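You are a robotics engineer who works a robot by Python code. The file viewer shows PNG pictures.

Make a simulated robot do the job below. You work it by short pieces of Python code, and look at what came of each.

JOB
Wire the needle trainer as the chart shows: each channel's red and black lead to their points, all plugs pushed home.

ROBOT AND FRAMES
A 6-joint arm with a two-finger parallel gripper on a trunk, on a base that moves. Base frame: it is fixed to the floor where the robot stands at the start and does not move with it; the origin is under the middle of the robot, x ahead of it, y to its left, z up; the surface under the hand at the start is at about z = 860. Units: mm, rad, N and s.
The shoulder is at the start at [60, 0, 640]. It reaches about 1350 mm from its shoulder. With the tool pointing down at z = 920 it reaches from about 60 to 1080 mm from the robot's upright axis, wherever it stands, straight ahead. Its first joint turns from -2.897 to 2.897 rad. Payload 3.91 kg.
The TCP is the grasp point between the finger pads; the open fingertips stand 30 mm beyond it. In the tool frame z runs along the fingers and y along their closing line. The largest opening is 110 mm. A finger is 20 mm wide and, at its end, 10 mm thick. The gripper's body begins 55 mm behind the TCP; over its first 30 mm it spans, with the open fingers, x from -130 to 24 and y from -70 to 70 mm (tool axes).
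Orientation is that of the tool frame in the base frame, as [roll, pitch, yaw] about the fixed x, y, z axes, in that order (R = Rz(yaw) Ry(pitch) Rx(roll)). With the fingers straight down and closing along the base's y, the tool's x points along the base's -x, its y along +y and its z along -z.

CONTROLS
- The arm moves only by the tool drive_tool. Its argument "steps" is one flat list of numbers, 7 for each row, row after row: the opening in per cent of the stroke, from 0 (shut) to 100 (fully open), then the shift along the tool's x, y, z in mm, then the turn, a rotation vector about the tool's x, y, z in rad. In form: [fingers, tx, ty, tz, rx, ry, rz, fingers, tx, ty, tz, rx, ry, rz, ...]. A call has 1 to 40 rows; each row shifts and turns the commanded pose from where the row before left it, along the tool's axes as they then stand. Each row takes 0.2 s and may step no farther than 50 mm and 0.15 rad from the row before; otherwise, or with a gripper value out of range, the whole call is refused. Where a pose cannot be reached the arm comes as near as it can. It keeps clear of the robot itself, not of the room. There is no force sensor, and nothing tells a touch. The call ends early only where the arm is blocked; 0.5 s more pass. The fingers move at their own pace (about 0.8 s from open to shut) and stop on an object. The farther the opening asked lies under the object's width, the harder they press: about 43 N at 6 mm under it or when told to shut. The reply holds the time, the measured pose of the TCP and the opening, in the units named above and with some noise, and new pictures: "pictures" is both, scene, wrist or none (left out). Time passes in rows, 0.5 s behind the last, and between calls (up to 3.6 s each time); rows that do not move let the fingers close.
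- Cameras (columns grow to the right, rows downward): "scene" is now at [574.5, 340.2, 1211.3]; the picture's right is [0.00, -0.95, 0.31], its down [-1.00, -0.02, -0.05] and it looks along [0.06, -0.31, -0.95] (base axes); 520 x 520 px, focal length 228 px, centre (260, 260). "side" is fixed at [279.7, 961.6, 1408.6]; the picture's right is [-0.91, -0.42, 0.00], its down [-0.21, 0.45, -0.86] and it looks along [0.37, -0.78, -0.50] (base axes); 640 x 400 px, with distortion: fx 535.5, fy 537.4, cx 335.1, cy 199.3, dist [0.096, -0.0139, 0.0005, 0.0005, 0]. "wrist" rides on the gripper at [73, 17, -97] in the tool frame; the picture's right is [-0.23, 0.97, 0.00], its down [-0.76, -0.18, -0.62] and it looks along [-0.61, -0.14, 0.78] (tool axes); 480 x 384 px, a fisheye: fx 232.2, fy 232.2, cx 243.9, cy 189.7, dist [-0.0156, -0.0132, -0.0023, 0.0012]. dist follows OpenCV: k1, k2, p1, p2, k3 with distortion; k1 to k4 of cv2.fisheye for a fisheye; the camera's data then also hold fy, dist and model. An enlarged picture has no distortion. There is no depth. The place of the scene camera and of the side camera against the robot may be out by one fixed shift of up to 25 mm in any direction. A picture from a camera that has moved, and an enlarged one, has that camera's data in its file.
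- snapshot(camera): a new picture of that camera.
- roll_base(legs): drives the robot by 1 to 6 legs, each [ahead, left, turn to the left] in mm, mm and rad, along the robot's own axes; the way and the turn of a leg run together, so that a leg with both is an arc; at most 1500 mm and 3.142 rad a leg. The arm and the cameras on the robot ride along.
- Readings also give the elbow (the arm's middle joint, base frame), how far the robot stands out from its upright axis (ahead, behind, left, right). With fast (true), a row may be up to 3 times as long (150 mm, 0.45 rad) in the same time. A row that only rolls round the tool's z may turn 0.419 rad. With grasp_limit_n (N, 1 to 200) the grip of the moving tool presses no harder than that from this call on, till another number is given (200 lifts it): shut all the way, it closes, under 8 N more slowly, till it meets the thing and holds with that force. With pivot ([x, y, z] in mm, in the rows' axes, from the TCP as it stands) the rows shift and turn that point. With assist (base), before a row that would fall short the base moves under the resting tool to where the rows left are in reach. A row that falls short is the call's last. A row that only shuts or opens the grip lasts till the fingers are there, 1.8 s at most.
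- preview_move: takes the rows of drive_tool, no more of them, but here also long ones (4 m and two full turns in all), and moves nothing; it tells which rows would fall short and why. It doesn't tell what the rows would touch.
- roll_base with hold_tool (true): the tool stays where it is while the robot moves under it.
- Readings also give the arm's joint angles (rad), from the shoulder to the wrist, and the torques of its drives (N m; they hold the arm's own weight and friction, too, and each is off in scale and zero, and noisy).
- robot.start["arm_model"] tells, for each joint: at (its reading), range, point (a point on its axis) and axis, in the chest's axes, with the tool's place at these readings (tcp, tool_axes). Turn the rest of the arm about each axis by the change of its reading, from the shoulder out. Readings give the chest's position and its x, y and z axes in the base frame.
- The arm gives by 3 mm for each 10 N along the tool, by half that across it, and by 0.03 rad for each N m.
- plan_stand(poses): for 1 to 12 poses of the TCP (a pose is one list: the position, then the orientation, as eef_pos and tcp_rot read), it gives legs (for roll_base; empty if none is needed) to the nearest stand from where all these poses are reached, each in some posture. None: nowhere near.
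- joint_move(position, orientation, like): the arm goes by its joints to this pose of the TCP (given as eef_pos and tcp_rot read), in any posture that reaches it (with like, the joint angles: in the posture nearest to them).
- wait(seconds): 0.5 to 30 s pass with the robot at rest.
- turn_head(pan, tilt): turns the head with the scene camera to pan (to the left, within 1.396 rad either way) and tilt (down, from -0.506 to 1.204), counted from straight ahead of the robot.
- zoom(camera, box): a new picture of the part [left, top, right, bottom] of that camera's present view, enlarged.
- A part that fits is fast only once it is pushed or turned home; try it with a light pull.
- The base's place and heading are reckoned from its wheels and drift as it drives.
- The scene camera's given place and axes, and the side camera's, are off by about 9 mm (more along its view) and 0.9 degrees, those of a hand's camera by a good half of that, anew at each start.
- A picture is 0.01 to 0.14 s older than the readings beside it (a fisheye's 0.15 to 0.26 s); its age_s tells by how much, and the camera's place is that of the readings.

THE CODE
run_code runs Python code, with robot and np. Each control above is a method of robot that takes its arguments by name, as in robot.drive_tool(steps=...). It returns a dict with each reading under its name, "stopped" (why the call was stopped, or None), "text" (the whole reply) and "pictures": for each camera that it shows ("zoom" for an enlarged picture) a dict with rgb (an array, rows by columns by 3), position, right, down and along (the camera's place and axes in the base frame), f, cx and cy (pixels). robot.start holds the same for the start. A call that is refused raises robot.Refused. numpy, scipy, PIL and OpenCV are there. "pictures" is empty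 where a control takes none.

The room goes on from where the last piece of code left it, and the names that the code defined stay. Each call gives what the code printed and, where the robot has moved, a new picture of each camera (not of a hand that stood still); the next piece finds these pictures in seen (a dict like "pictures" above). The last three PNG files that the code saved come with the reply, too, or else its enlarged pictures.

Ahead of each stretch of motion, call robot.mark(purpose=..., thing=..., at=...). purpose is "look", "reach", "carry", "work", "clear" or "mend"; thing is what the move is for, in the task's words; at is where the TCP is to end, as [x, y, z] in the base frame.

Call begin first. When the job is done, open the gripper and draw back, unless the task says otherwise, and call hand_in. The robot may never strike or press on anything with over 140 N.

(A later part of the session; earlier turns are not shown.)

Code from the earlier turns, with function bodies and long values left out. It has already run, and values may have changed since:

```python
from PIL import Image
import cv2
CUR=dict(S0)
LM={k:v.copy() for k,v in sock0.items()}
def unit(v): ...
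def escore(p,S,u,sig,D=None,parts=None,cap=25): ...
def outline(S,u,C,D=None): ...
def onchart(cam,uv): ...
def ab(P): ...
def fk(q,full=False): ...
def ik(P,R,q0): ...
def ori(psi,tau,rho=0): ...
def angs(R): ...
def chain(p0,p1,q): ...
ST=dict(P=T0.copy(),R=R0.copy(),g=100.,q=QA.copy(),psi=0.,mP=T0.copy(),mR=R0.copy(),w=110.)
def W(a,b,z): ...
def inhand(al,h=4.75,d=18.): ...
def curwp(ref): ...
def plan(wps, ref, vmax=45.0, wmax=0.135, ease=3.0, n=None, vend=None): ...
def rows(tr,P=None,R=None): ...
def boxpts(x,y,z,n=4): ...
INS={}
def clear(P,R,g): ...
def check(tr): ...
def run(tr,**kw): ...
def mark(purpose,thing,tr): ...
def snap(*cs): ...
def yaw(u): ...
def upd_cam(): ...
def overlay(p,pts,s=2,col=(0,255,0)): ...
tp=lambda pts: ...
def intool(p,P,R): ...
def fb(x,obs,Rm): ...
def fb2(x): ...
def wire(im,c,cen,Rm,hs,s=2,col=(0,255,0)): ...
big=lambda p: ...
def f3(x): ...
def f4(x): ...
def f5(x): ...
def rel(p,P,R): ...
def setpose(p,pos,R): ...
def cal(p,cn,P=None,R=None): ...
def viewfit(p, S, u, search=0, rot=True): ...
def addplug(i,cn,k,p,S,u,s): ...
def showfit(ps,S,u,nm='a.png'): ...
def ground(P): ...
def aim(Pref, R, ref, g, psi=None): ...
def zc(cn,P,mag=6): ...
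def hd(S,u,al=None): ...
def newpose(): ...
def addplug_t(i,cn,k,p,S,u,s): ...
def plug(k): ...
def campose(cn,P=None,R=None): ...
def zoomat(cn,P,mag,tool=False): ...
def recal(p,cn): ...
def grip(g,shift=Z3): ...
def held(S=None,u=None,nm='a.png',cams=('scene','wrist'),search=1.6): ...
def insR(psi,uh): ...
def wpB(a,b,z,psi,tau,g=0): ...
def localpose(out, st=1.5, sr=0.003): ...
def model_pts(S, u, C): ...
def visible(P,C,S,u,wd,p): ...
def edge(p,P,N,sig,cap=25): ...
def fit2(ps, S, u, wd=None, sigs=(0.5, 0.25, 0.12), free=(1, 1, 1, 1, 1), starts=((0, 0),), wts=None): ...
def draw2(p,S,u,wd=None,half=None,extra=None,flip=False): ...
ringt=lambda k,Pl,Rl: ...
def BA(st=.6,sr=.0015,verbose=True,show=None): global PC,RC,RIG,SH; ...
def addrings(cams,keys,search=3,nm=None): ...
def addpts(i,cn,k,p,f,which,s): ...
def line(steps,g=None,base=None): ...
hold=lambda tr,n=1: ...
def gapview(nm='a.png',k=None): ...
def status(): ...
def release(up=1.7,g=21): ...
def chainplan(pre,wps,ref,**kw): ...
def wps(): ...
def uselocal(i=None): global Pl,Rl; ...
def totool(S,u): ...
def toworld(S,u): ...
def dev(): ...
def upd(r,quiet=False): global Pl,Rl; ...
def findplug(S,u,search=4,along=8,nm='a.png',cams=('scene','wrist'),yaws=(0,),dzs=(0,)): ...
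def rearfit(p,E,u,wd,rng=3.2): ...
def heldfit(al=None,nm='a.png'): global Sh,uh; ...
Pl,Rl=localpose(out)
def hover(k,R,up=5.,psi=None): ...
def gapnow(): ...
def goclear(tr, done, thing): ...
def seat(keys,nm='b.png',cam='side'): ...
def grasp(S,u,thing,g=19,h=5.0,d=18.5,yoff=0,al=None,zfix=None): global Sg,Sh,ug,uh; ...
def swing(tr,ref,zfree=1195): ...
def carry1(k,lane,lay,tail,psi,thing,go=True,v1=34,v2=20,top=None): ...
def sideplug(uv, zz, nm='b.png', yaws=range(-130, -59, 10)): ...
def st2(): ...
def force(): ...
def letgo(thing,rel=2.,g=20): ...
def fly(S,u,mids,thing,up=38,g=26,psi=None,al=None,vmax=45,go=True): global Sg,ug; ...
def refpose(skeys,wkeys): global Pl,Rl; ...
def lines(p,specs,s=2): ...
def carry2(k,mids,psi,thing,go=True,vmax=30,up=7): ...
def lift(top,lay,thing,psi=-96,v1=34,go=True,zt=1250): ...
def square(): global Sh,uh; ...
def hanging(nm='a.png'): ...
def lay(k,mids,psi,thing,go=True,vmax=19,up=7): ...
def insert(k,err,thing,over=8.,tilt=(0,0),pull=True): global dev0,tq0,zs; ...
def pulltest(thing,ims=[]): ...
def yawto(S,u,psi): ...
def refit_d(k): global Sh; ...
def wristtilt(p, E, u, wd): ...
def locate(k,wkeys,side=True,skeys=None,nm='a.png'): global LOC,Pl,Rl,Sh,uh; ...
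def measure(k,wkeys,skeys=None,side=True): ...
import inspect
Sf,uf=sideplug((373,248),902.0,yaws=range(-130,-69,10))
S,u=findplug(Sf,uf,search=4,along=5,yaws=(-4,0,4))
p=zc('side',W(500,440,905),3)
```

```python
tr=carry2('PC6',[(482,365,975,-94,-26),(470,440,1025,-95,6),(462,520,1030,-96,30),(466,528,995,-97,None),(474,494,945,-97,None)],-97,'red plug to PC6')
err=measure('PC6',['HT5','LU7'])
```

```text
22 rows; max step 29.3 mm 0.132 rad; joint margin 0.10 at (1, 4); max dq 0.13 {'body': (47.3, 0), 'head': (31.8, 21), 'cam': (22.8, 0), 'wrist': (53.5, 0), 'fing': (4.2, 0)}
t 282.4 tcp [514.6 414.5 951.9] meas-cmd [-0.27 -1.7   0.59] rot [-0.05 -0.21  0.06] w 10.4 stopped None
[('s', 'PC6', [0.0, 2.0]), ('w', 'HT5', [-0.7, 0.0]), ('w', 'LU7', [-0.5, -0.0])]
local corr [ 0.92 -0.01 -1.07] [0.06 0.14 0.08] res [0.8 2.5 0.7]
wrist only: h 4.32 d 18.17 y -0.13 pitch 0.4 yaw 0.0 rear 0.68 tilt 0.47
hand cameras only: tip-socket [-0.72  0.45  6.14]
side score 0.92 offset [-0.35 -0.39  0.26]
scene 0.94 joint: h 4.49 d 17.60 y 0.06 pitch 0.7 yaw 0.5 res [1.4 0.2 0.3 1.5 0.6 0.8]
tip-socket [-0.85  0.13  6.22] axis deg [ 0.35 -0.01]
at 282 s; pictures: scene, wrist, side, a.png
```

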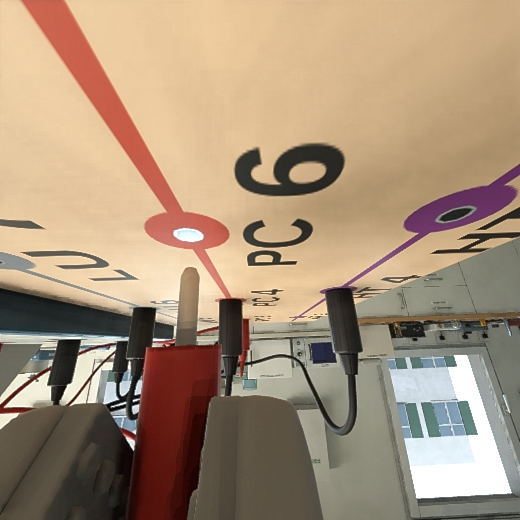

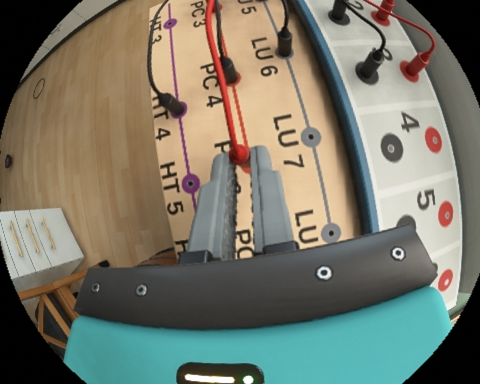

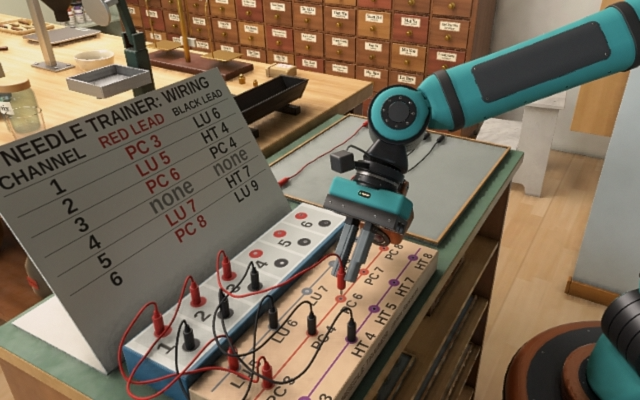

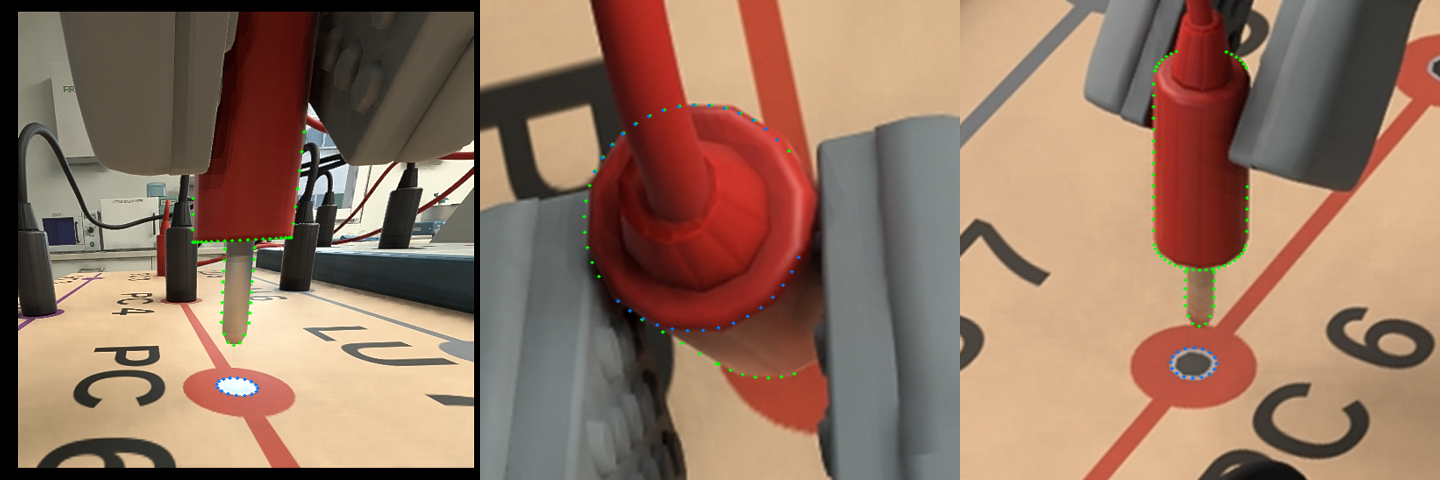

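```python
ok=insert('PC6',err,'red plug in PC6')
snap('side')
for k in ['f1','f4','f5','f6']:
    S_,u_=plug(k);print(k,S_,ab(S_),yaw(u_))
p=zc('side',W(660,-170,872),4);Image.fromarray(p['rgb']).save('a.png')
```

```text
t 284.2 tcp [517.  414.8 937.5] meas-cmd [ 1.27 -1.27 -0.58] rot [ 0.29 -0.25 -0.06] w 10.4 stopped None
   gap 6.06 give [ 1.55  0.43 -1.18] force 1.5 N
t 285.7 tcp [517.  413.4 930.4] meas-cmd [ 1.27 -2.67  7.42] rot [ 0.85 -0.37 -0.09] w 10.4 stopped None
   gap -0.81 give [ 1.55 -0.97  6.82] force 15.6 N
t 286.8 tcp [517.  413.9 930.1] meas-cmd [ 1.27 -2.17 -1.91] rot [-0.1  -0.11  0.03] w 10.4 stopped None
   gap -1.50 give [ 1.55 -0.47 -2.5 ] force -0.8 N
HOLDS
f1 [ 746.58 -249.53  871.72] [ 766.84 -177.79  871.72] -96.28814042740595
f4 [ 628.33 -235.92  871.66] [ 647.83 -175.43  871.66] -92.24225327266849
f5 [ 585.15 -228.94  871.76] [ 604.19 -172.56  871.76] -96.04883004628665
f6 [ 549.96 -228.27  871.62] [ 569.09 -175.22  871.62] -95.61232838866376
at 287 s; pictures: scene, wrist, side, c.png, a.png
```

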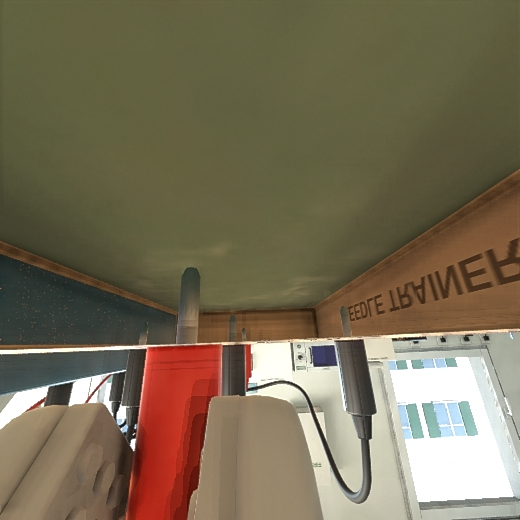

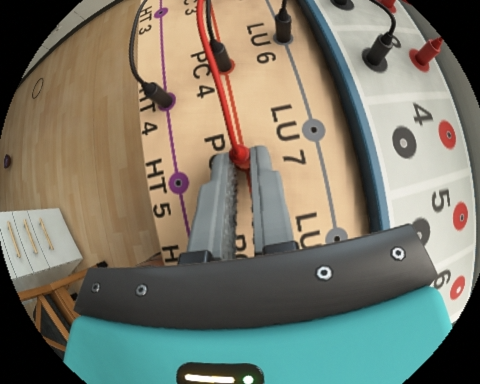

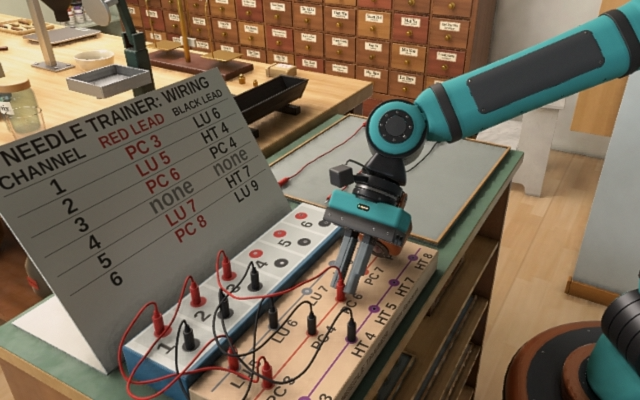

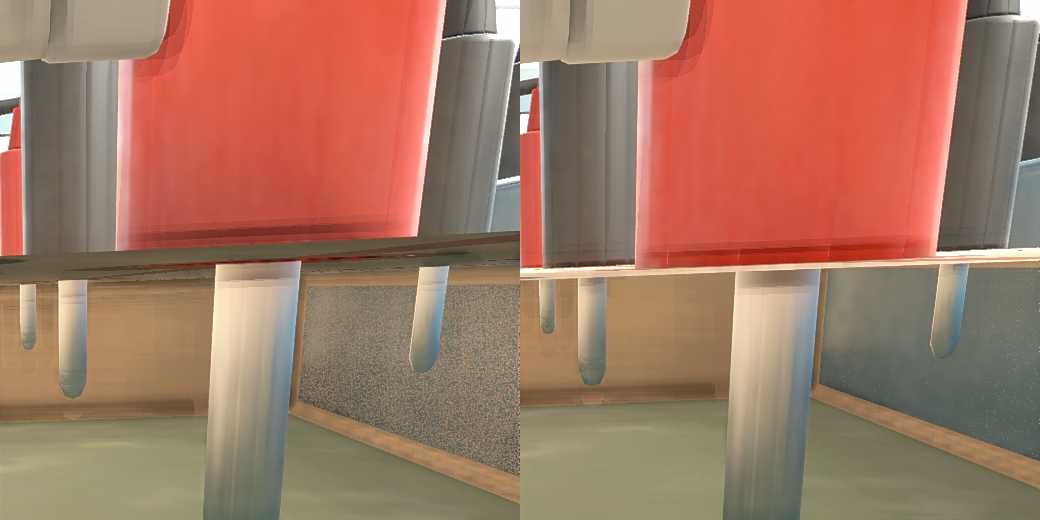

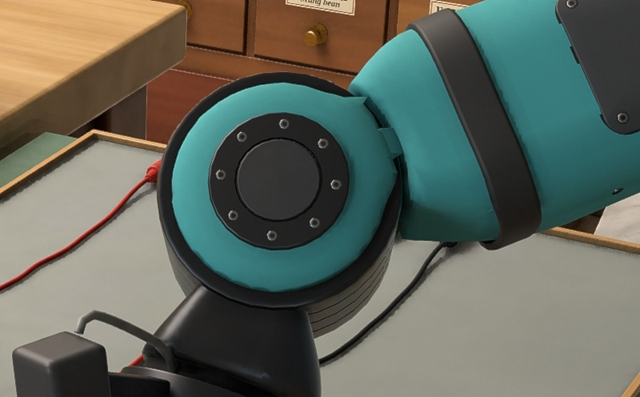

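```python
INS['PC6']=1
print({k:ab(LM[k])[:2].round(0).tolist() for k in ['HT4','HT5','HT7','HT8','PC4','PC6','PC7','PC8','LU6','LU7','LU9','LU10']})
letgo('red plug in PC6')
S4,u4=plug('f4')
fly(S4,u4,[wpB(505,370,1000,-96,22,24),wpB(580,110,1020,-94,-18,26),wpB(638,-110,960,-92,-45,26)],'red lead for channel 5',up=34)
snap('scene','wrist','side');seat(['PC6','R3'])
S,u=findplug(S4,u4,search=4,along=5,yaws=(-4,0,4))
```

```text
{'HT4': [425.0, 544.0], 'HT5': [425.0, 479.0], 'HT7': [426.0, 414.0], 'HT8': [426.0, 344.0], 'PC4': [475.0, 559.0], 'PC6': [476.0, 484.0], 'PC7': [476.0, 414.0], 'PC8': [476.0, 344.0], 'LU6': [525.0, 574.0], 'LU7': [525.0, 494.0], 'LU9': [525.0, 419.0], 'LU10': [526.0, 344.0]}
t 288.7 tcp [516.3 400.4 967.6] meas-cmd [ 2.07 -2.97  0.21] rot [-0.37 -0.03  0.12] w 21.3 stopped None
22 rows; max step 42.1 mm 0.115 rad; joint margin 0.39 at (10, 4); max dq 0.12 {'body': (77.2, 21), 'head': (54.4, 0), 'cam': (51.9, 19), 'wrist': (118.3, 19), 'fing': (23.3, 0)}
t 293.9 tcp [ 631.1 -201.2  927.1] meas-cmd [ 0.88 -2.77 -0.21] rot [-0.1   0.13 -0.08] w 28.7 stopped None
PC6 shoulder above ring -0.6 (side -0.0, score 0.78)
R3 shoulder above ring -0.3 (side -0.0, score 0.66)
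plug [ 629.64 -236.85  869.57] ab [ 649.22 -176.23] yaw -93.3 pitch 0.1 score 0.57 mid z 869.54 | h -30.95 d 18.55 y 0.37 pitch 0.0 yaw -1.0
at 294 s; pictures: scene, wrist, side, b.png, a.png
```

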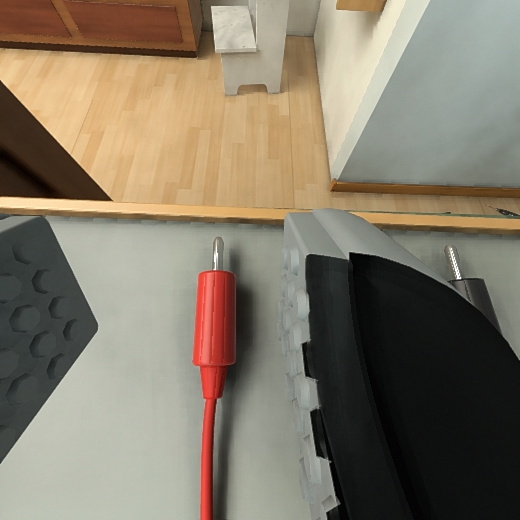

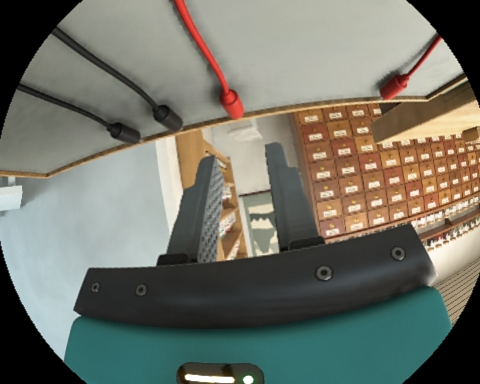

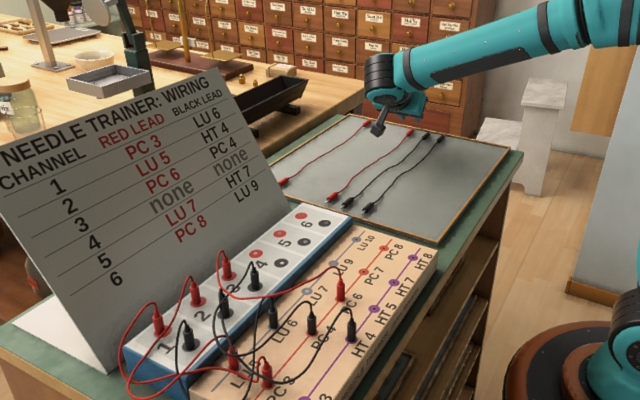

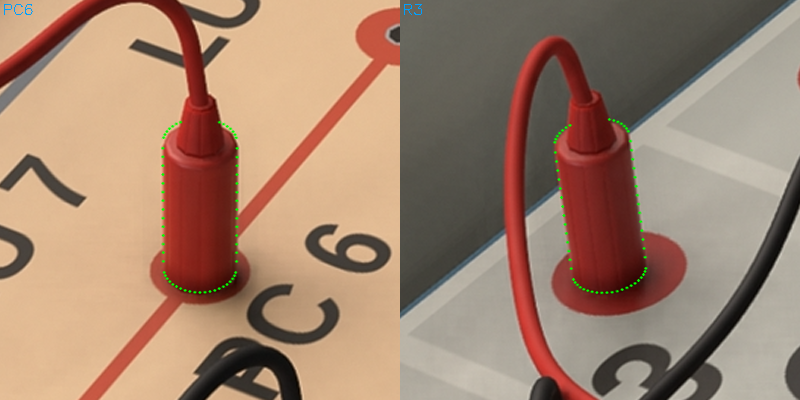

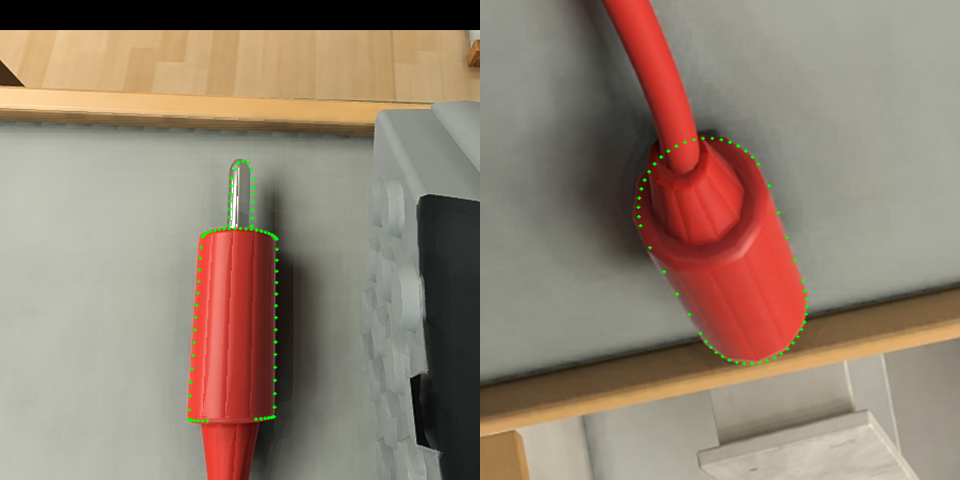

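```python
for i in range(2):
    snap('scene','wrist')
    S,u=findplug(S4+[0.5,0,0],u4,search=3,along=3,yaws=(-3,-1.5,0,1.5),dzs=(-2,-1,0,1))
print(Pl,ST['P'],ST['mP'])
```

```text
plug [ 629.63 -236.88  869.75] ab [ 649.21 -176.26] yaw -93.2 pitch 0.7 score 0.56 mid z 869.58 | h -30.91 d 18.58 y 0.35 pitch 0.6 yaw -0.9
plug [ 629.63 -236.84  869.8 ] ab [ 649.21 -176.22] yaw -93.2 pitch 0.8 score 0.56 mid z 869.60 | h -30.89 d 18.54 y 0.34 pitch 0.6 yaw -0.9
[ 631.1 -201.2  927.1] [ 630.22 -198.43  927.31] [ 631.1 -201.2  927.1]
at 294 s; pictures: a.png
```

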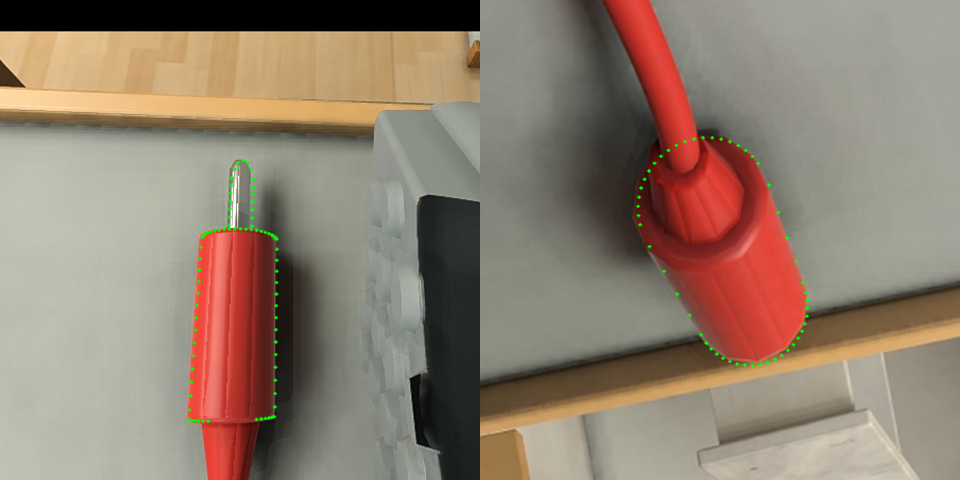

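```python
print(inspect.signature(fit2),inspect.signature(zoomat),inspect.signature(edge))
St,ut=totool(S,u)
ps=[zoomat(c,St-ut*10,float(np.clip(np.linalg.norm(campose(c)[0]-S)/(38 if c=='scene' else 28),1.3,6)),True) for c in('scene','wrist')]
up_=Rl.T@np.array([0,0,1.]);e1=np.cross(up_,ut)
M=[]
for p in ps:
    P,N=model_pts(St,ut,p['position']);m=visible(P,p['position'],St,ut,ST['w'],p);M.append((P[m],N[m]))
for dz in np.arange(-1,4.1,.5):
    o=[]
    for p,(P,N) in zip(ps,M):
        o.append(max((round(edge(p,P+e1*a+ut*b+up_*dz,N,.15),2),round(a,1),round(b,1)) for a in np.arange(-1.5,1.6,.1) for b in np.arange(-3,3.1,.25)))
    print(dz,o)
Image.fromarray(np.hstack([cv2.resize(p['rgb'],(700,700),interpolation=cv2.INTER_CUBIC) for p in ps])).save('a.png')
```

```text
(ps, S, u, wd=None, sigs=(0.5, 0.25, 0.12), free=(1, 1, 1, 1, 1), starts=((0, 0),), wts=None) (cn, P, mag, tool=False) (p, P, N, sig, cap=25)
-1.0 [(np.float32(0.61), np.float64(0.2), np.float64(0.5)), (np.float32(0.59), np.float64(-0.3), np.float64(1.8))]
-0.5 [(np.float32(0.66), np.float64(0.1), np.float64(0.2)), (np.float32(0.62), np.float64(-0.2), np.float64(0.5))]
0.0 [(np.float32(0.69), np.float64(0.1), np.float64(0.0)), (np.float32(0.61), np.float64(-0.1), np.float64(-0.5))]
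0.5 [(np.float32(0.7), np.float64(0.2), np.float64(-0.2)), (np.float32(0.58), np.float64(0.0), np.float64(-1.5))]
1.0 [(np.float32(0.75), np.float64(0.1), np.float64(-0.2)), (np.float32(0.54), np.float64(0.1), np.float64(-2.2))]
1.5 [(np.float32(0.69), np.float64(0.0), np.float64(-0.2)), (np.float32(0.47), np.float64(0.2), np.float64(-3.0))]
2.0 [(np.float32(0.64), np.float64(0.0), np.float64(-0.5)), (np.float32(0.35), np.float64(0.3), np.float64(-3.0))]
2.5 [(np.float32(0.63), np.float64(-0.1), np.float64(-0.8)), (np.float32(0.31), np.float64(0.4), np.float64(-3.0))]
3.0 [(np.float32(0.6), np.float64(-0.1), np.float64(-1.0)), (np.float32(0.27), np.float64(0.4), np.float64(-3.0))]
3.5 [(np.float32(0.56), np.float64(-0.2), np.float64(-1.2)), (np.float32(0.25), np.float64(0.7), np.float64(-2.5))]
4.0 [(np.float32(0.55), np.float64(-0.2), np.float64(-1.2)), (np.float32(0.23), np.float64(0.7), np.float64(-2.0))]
at 294 s; pictures: a.png
```

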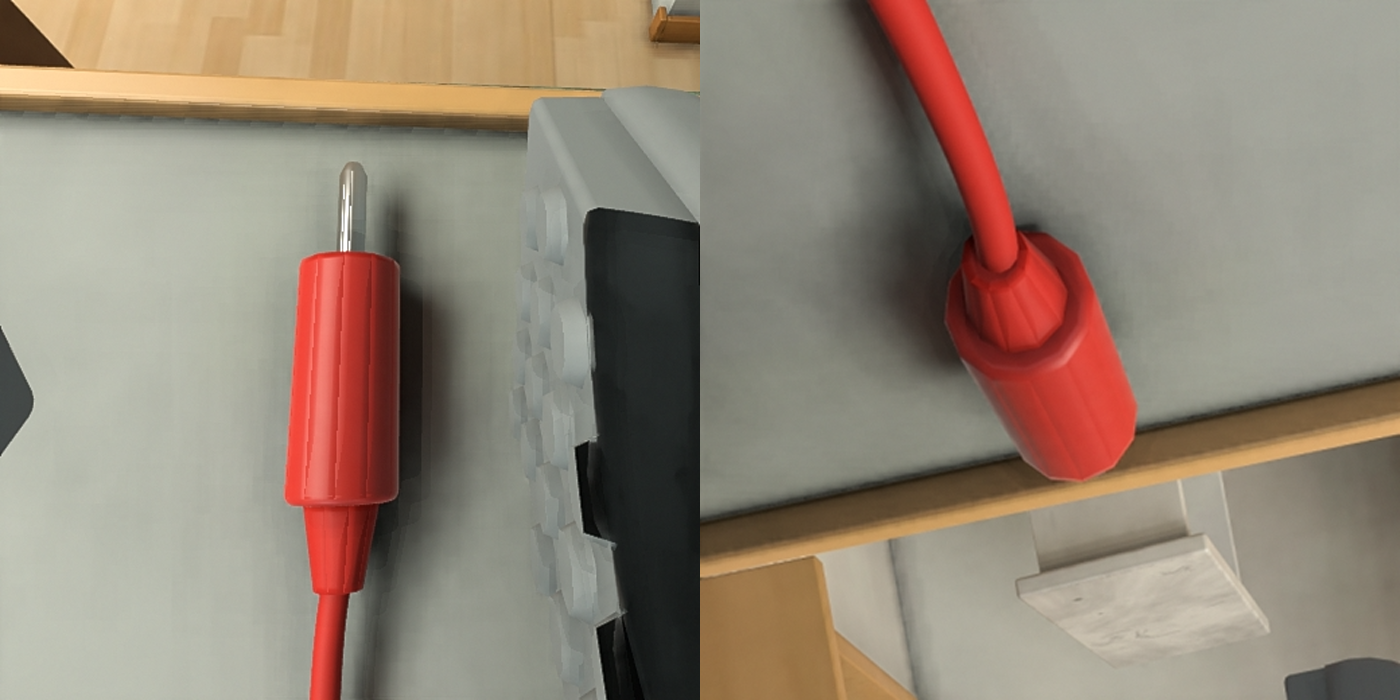

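```python
grasp(S+[0,0,.2],u,'red lead for channel 5',g=18,h=4.8);square()
print(ST['w']);assert 9.7<ST['w']<11.6
tr=lift([(649,-100,1005,-96,-38),(648,30,1130,-97,-12),(640,160,1200,-98,18),(590,250,1245,-97,36)],(503,317),'red lead for channel 5',go=False)
```

```text
6 rows; max step 9.9 mm 0.007 rad; joint margin 0.57 at (5, 2); max dq 0.02 {'body': (41.7, 5), 'head': (92.8, 5), 'cam': (16.7, 5), 'wrist': (83.0, 5), 'fing': (-1.0, 5)}
t 296.7 tcp [ 632.4 -201.   892.4] meas-cmd [ 1.66 -2.39  0.54] rot [-0.22  0.05  0.29] w 10.6 stopped None
rear h 6.40 d 18.50 y 0.16 pitch -0.0 yaw 0.0 0.81 
held h 6.30 d 18.39 y 0.06 pitch -0.4 yaw -0.2 0.69
10.6
28 rows; max step 32.5 mm 0.120 rad; joint margin 0.19 at (15, 4); max dq 0.12 {'body': (44.4, 0), 'head': (95.6, 0), 'cam': (19.4, 0), 'wrist': (85.7, 0), 'fing': (1.8, 0)}
at 297 s; pictures: scene, wrist, side, a.png
```

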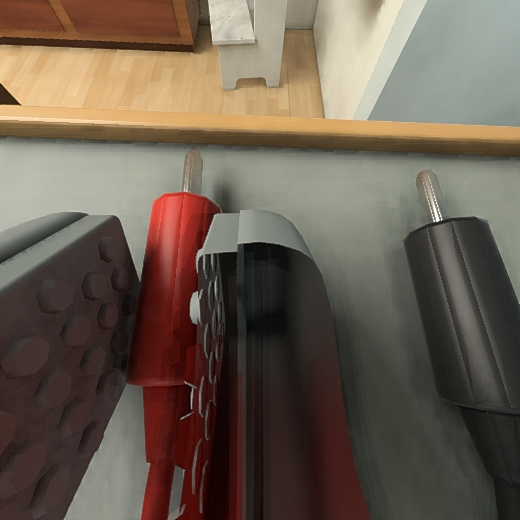

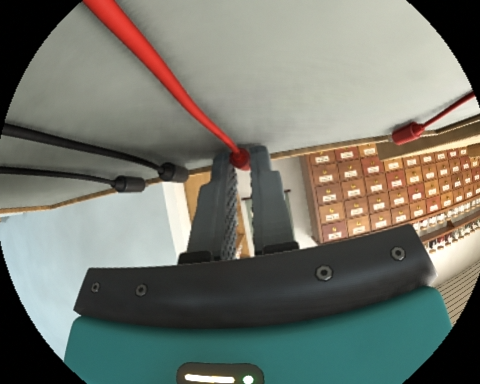

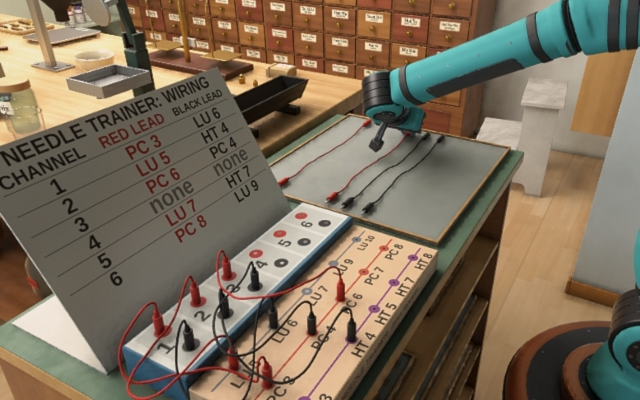

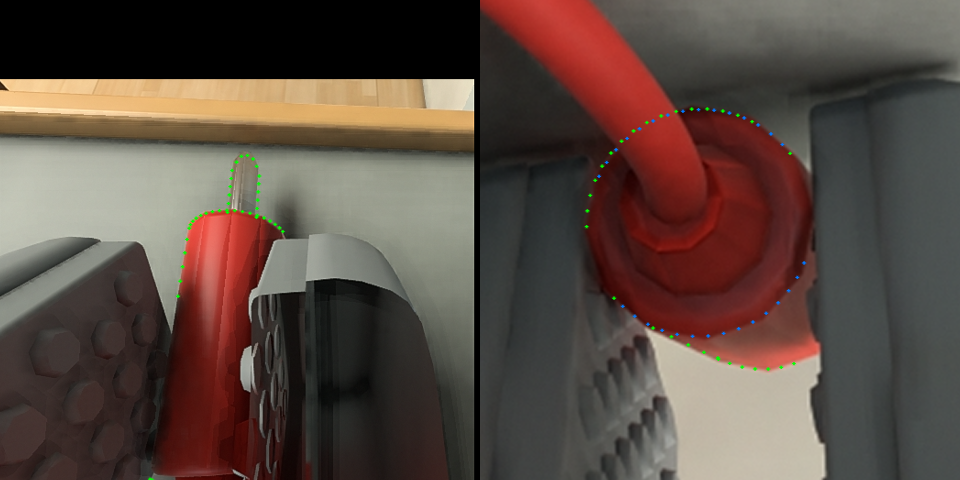

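```python
tr=lift([(649,-100,1005,-96,-38),(649,30,1130,-97,-12),(645,160,1202,-98,18),(590,250,1245,-97,36)],(503,317),'red lead for channel 5')
```

```text
28 rows; max step 32.7 mm 0.120 rad; joint margin 0.19 at (15, 4); max dq 0.12 {'body': (44.4, 0), 'head': (95.6, 0), 'cam': (19.4, 0), 'wrist': (85.7, 0), 'fing': (1.8, 0)}
t 303.5 tcp [ 528.8  246.5 1284.6] meas-cmd [ 0.33 -1.4  -0.94] rot [-0.32 -0.04 -0.18] w 10.6 stopped None
at 304 s; pictures: scene, wrist, side
```

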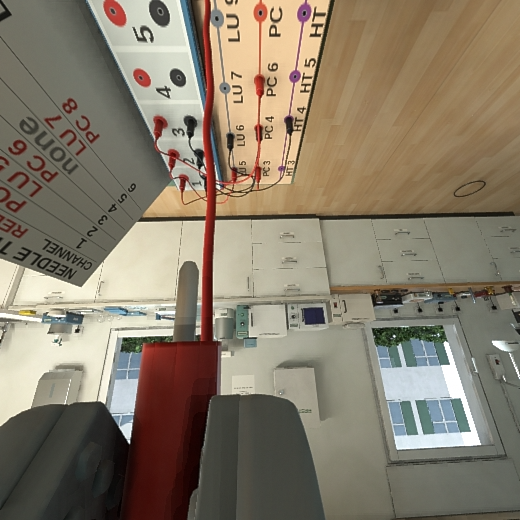

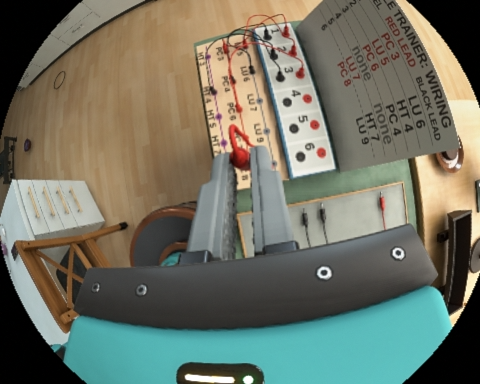

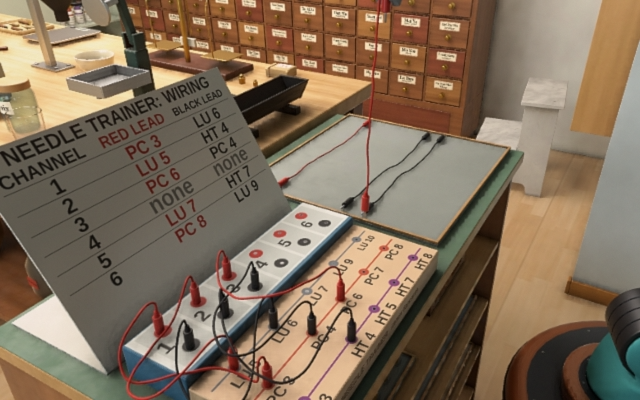

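```python
snap('side','wrist','scene');p,ps=hanging()
Image.fromarray(CUR['side']['rgb']).resize((1280,800),Image.LANCZOS).save('b.png')
```

```text
hand [ 503.57  315.44 1248.95]
at 305 s; pictures: a.png, b.png
```

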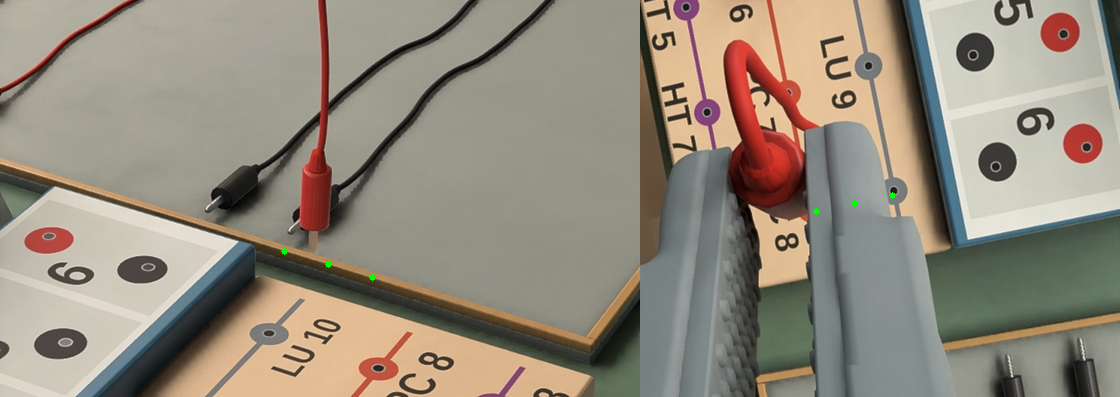

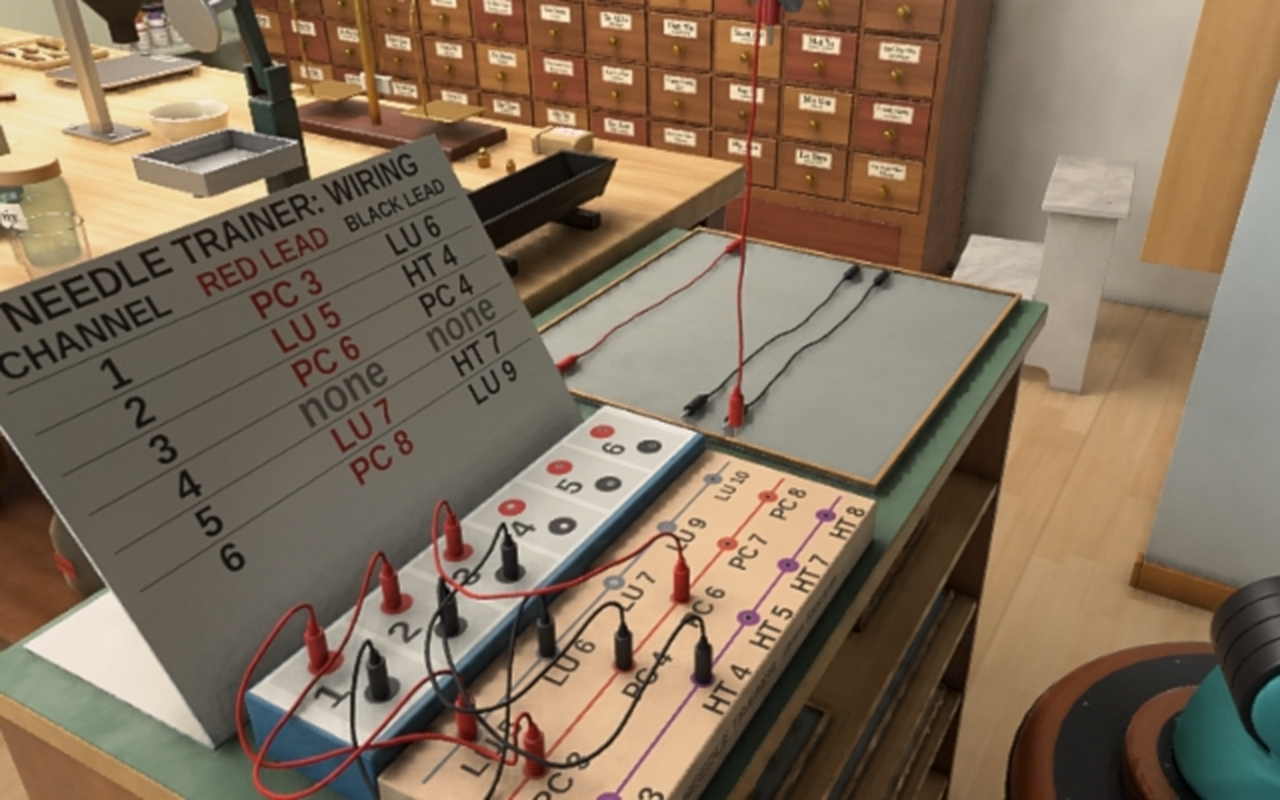

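```python
mids=[(500,318,1225,-96),(494,321,1205,-96),(478,329,1180,-96),(458,339,1152,-96),(446,352,1120,-95),(452,385,1080,-94),(495,418,1035,-92),(570,424,990,-90),(620,412,955,-88)]
tr=lay('R5',mids,-88,'red plug to channel 5',vmax=19)
err=measure('R5',['R4','B4'])
```

```text
30 rows; max step 18.9 mm 0.012 rad; joint margin 0.41 at (0, 4); max dq 0.05 {'body': (40.9, 27), 'head': (35.9, 29), 'cam': (112.4, 29), 'wrist': (59.6, 27), 'fing': (27.6, 27)}
t 310.8 tcp [670.4 325.2 966.3] meas-cmd [ 0.88 -2.3  -1.44] rot [-0.22 -0.19 -0.52] w 10.6 stopped None
[('s', 'R5', [0.8, 0.1]), ('w', 'R4', [1.1, -0.4]), ('w', 'B4', [1.2, -0.2])]
local corr [-0.66  0.18 -0.22] [0.14 0.08 0.21] res [0.4 0.4 0.8]
wrist only: h 6.31 d 18.39 y 0.11 pitch 0.3 yaw 0.0 rear 0.80 tilt 0.92
hand cameras only: tip-socket [-0.23 -0.88  6.83]
side score 0.82 offset [ 0.22 -0.24  0.51]
scene 1.00 joint: h 6.39 d 17.87 y 0.07 pitch 0.4 yaw -0.4 res [1.5 0.1 0.4 1.  1.2 1.6]
tip-socket [-0.25 -0.98  6.89] axis deg [-0.28 -0.51]
at 311 s; pictures: scene, wrist, side, a.png
```

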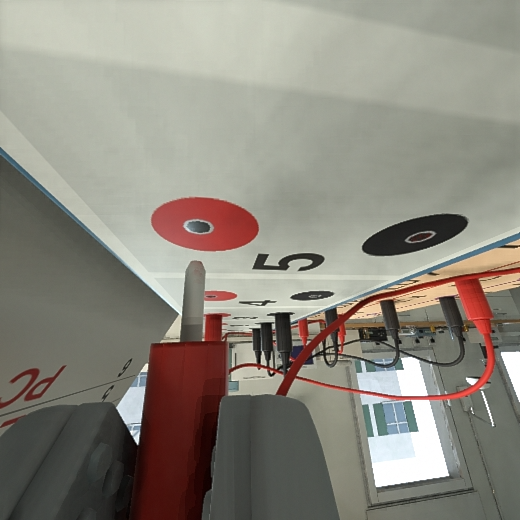

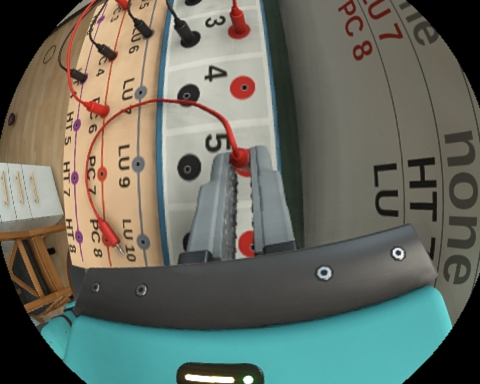

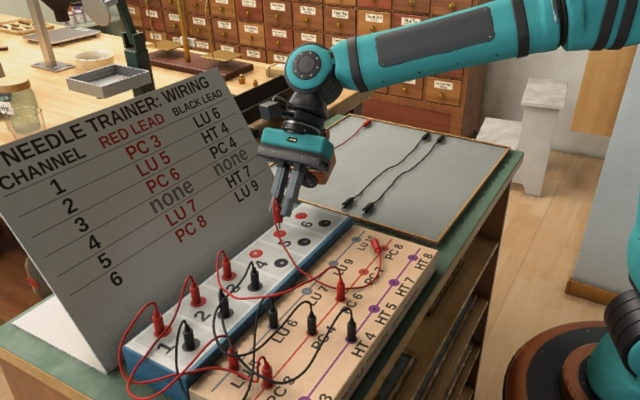

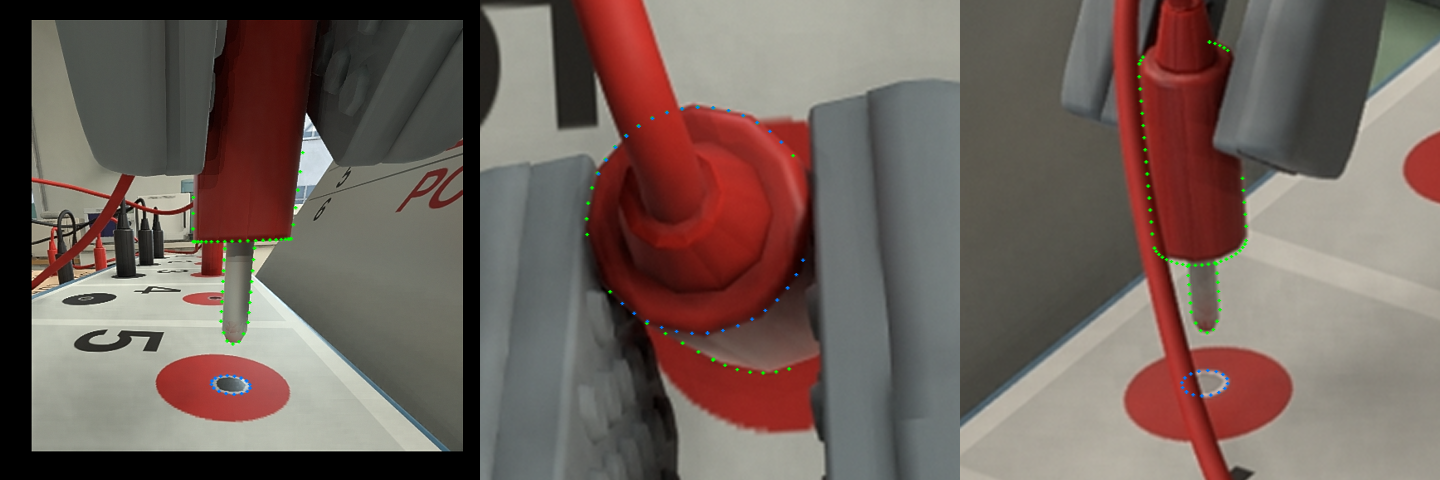

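```python
ok=insert('R5',err,'red plug in channel 5')
snap('side')
Sf,uf=sideplug((376,246),902.0,yaws=range(-90,-9,10))
p=zc('side',W(500,420,905),3);Image.fromarray(p['rgb']).save('a.png')
```

```text
t 312.4 tcp [669.  326.1 954.7] meas-cmd [-0.77 -2.38  0.85] rot [ 0.12 -0.14 -0.14] w 10.6 stopped None
   gap 9.51 give [-1.65 -0.08  2.29] force 2.4 N
t 313.9 tcp [671.6 326.  945.2] meas-cmd [ 1.83 -2.48  6.45] rot [ 0.76 -0.29 -0.34] w 10.6 stopped None
   gap 0.23 give [ 0.95 -0.18  7.89] force 11.9 N
t 315.0 tcp [671.2 325.8 945.2] meas-cmd [ 1.43 -2.68 -3.64] rot [-0.46  0.12 -0.03] w 10.6 stopped None
   gap -0.19 give [ 0.55 -0.38 -2.2 ] force -5.9 N
HOLDS
free plug [524.9  292.74 902.  ] ab [494.86 341.08] yaw -54.6 score 0.58
at 315 s; pictures: scene, wrist, side, c.png, b.png, a.png
```

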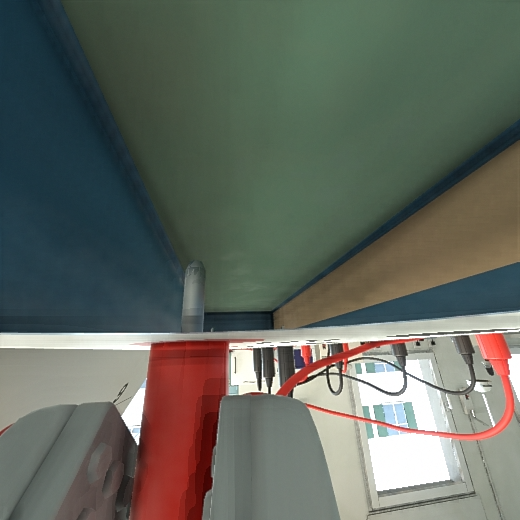

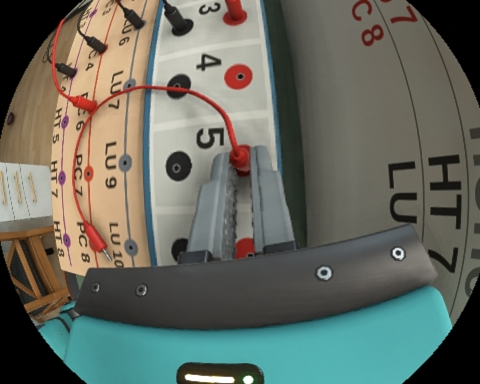

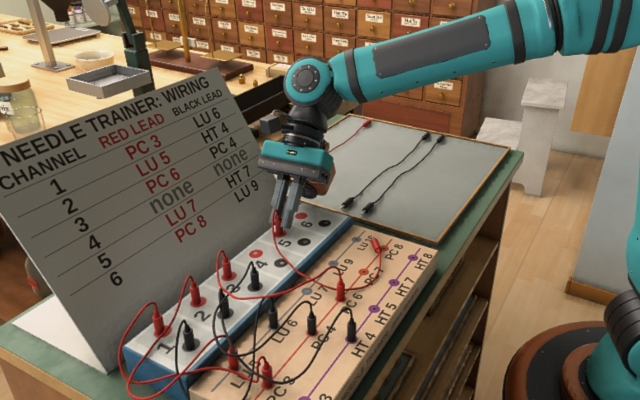

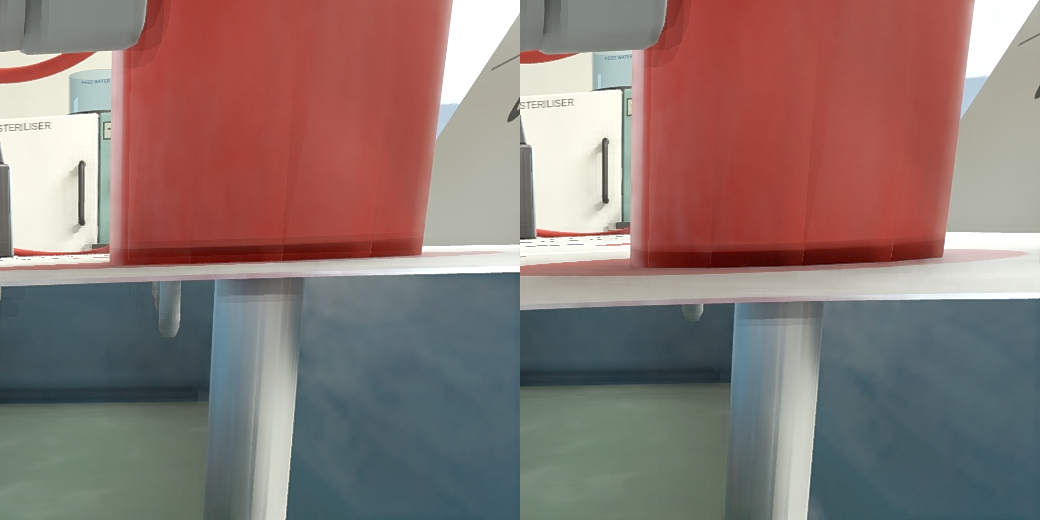

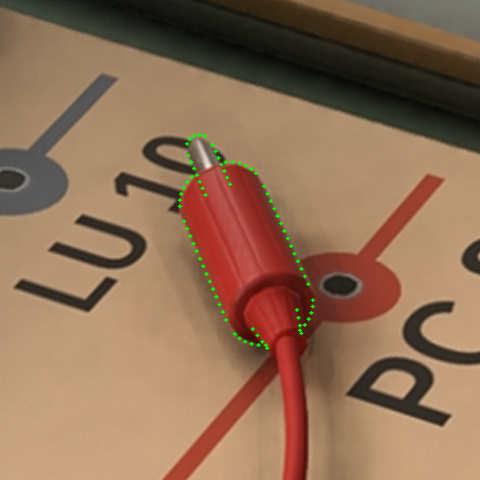

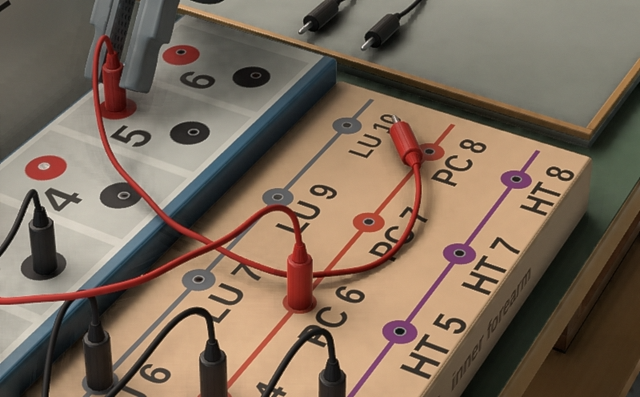

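```python
INS['R5']=1
letgo('red plug in channel 5')
fly(Sf,uf,[wpB(560,370,995,-72,0,24)],'free plug of channel 5 red lead',up=32,psi=-52)
snap('scene','wrist','side');seat(['R5'])
refpose(['LU10','PC8'],['PC7','LU9','HT7','HT8'])
S,u=findplug(Sf,uf,search=4,along=5,yaws=(-4,0,4))
```

```text
t 317.1 tcp [670.3 313.7 983.7] meas-cmd [ 0.04 -2.21 -0.69] rot [-0.29  0.08 -0.12] w 21.4 stopped None
18 rows; max step 19.3 mm 0.130 rad; joint margin 0.46 at (10, 4); max dq 0.13 {'body': (47.0, 15), 'head': (57.5, 0), 'cam': (52.2, 17), 'wrist': (68.6, 0), 'fing': (19.3, 0)}
t 320.7 tcp [502.7 319.6 954.7] meas-cmd [-0.83 -3.13 -0.95] rot [-0.21  0.09  0.04] w 27.7 stopped None
R5 shoulder above ring -0.2 (side 0.2, score 0.67)
[('s', 'LU10', [-0.4, -1.3]), ('s', 'PC8', [-0.3, -1.3]), ('w', 'PC7', [-1.2, 0.3]), ('w', 'LU9', [-1.5, 0.3]), ('w', 'HT7', [-0.9, 0.4]), ('w', 'HT8', [-0.8, 0.8])]
local corr [0.57 0.57 0.75] [0.3  0.2  0.09] res [4.2 4.5 2.6 5.1 2.  2.2]
plug [525.06 292.64 901.72] ab [495.03 340.99] yaw -54.1 pitch -0.1 score 0.68 mid z 901.76 | h -26.95 d 18.33 y 0.89 pitch 0.1 yaw -2.2
at 321 s; pictures: scene, wrist, side, b.png, a.png
```

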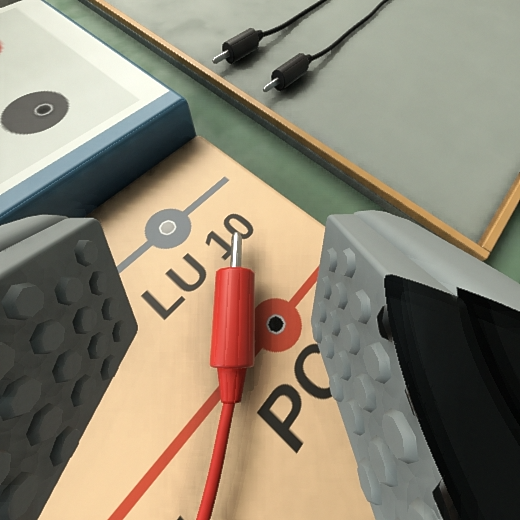

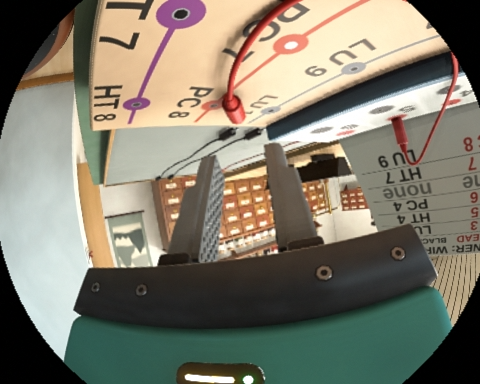

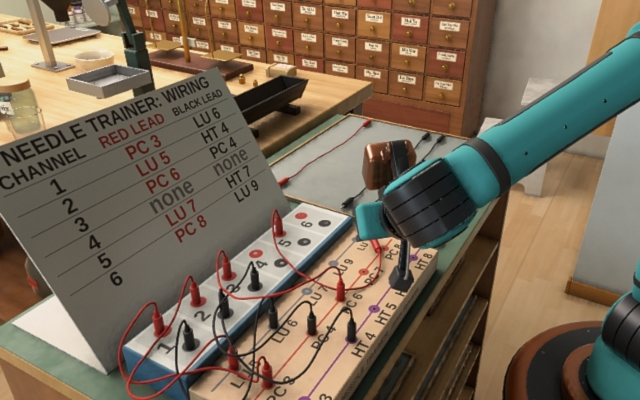

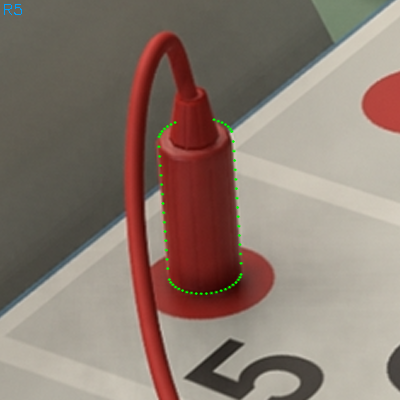

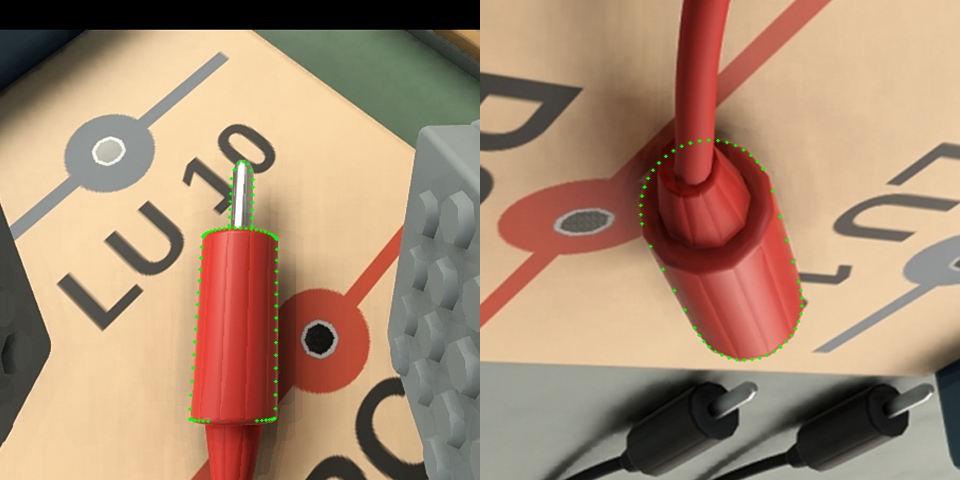

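```python
c=CUR['scene'];R=ST['mR'];P=ST['mP']
print('scene in tool',R.T@(np.array(c['position'])-P),R.T@np.array(c['right']),R.T@np.array(c['down']),R.T@np.array(c['along']))
cp=campose('scene');print('used',Rl.T@(cp[0]-Pl))
print(ST['q'],ST['w'])
import dis
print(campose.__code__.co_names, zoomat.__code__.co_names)
Image.fromarray(zc('side',P+[0,0,40],3)['rgb']).save('a.png')
```

```text
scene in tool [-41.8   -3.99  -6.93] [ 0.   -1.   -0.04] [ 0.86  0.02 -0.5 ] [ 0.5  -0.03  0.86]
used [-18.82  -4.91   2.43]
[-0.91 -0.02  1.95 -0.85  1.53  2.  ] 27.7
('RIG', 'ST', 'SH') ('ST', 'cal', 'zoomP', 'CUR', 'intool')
at 321 s; pictures: a.png
```

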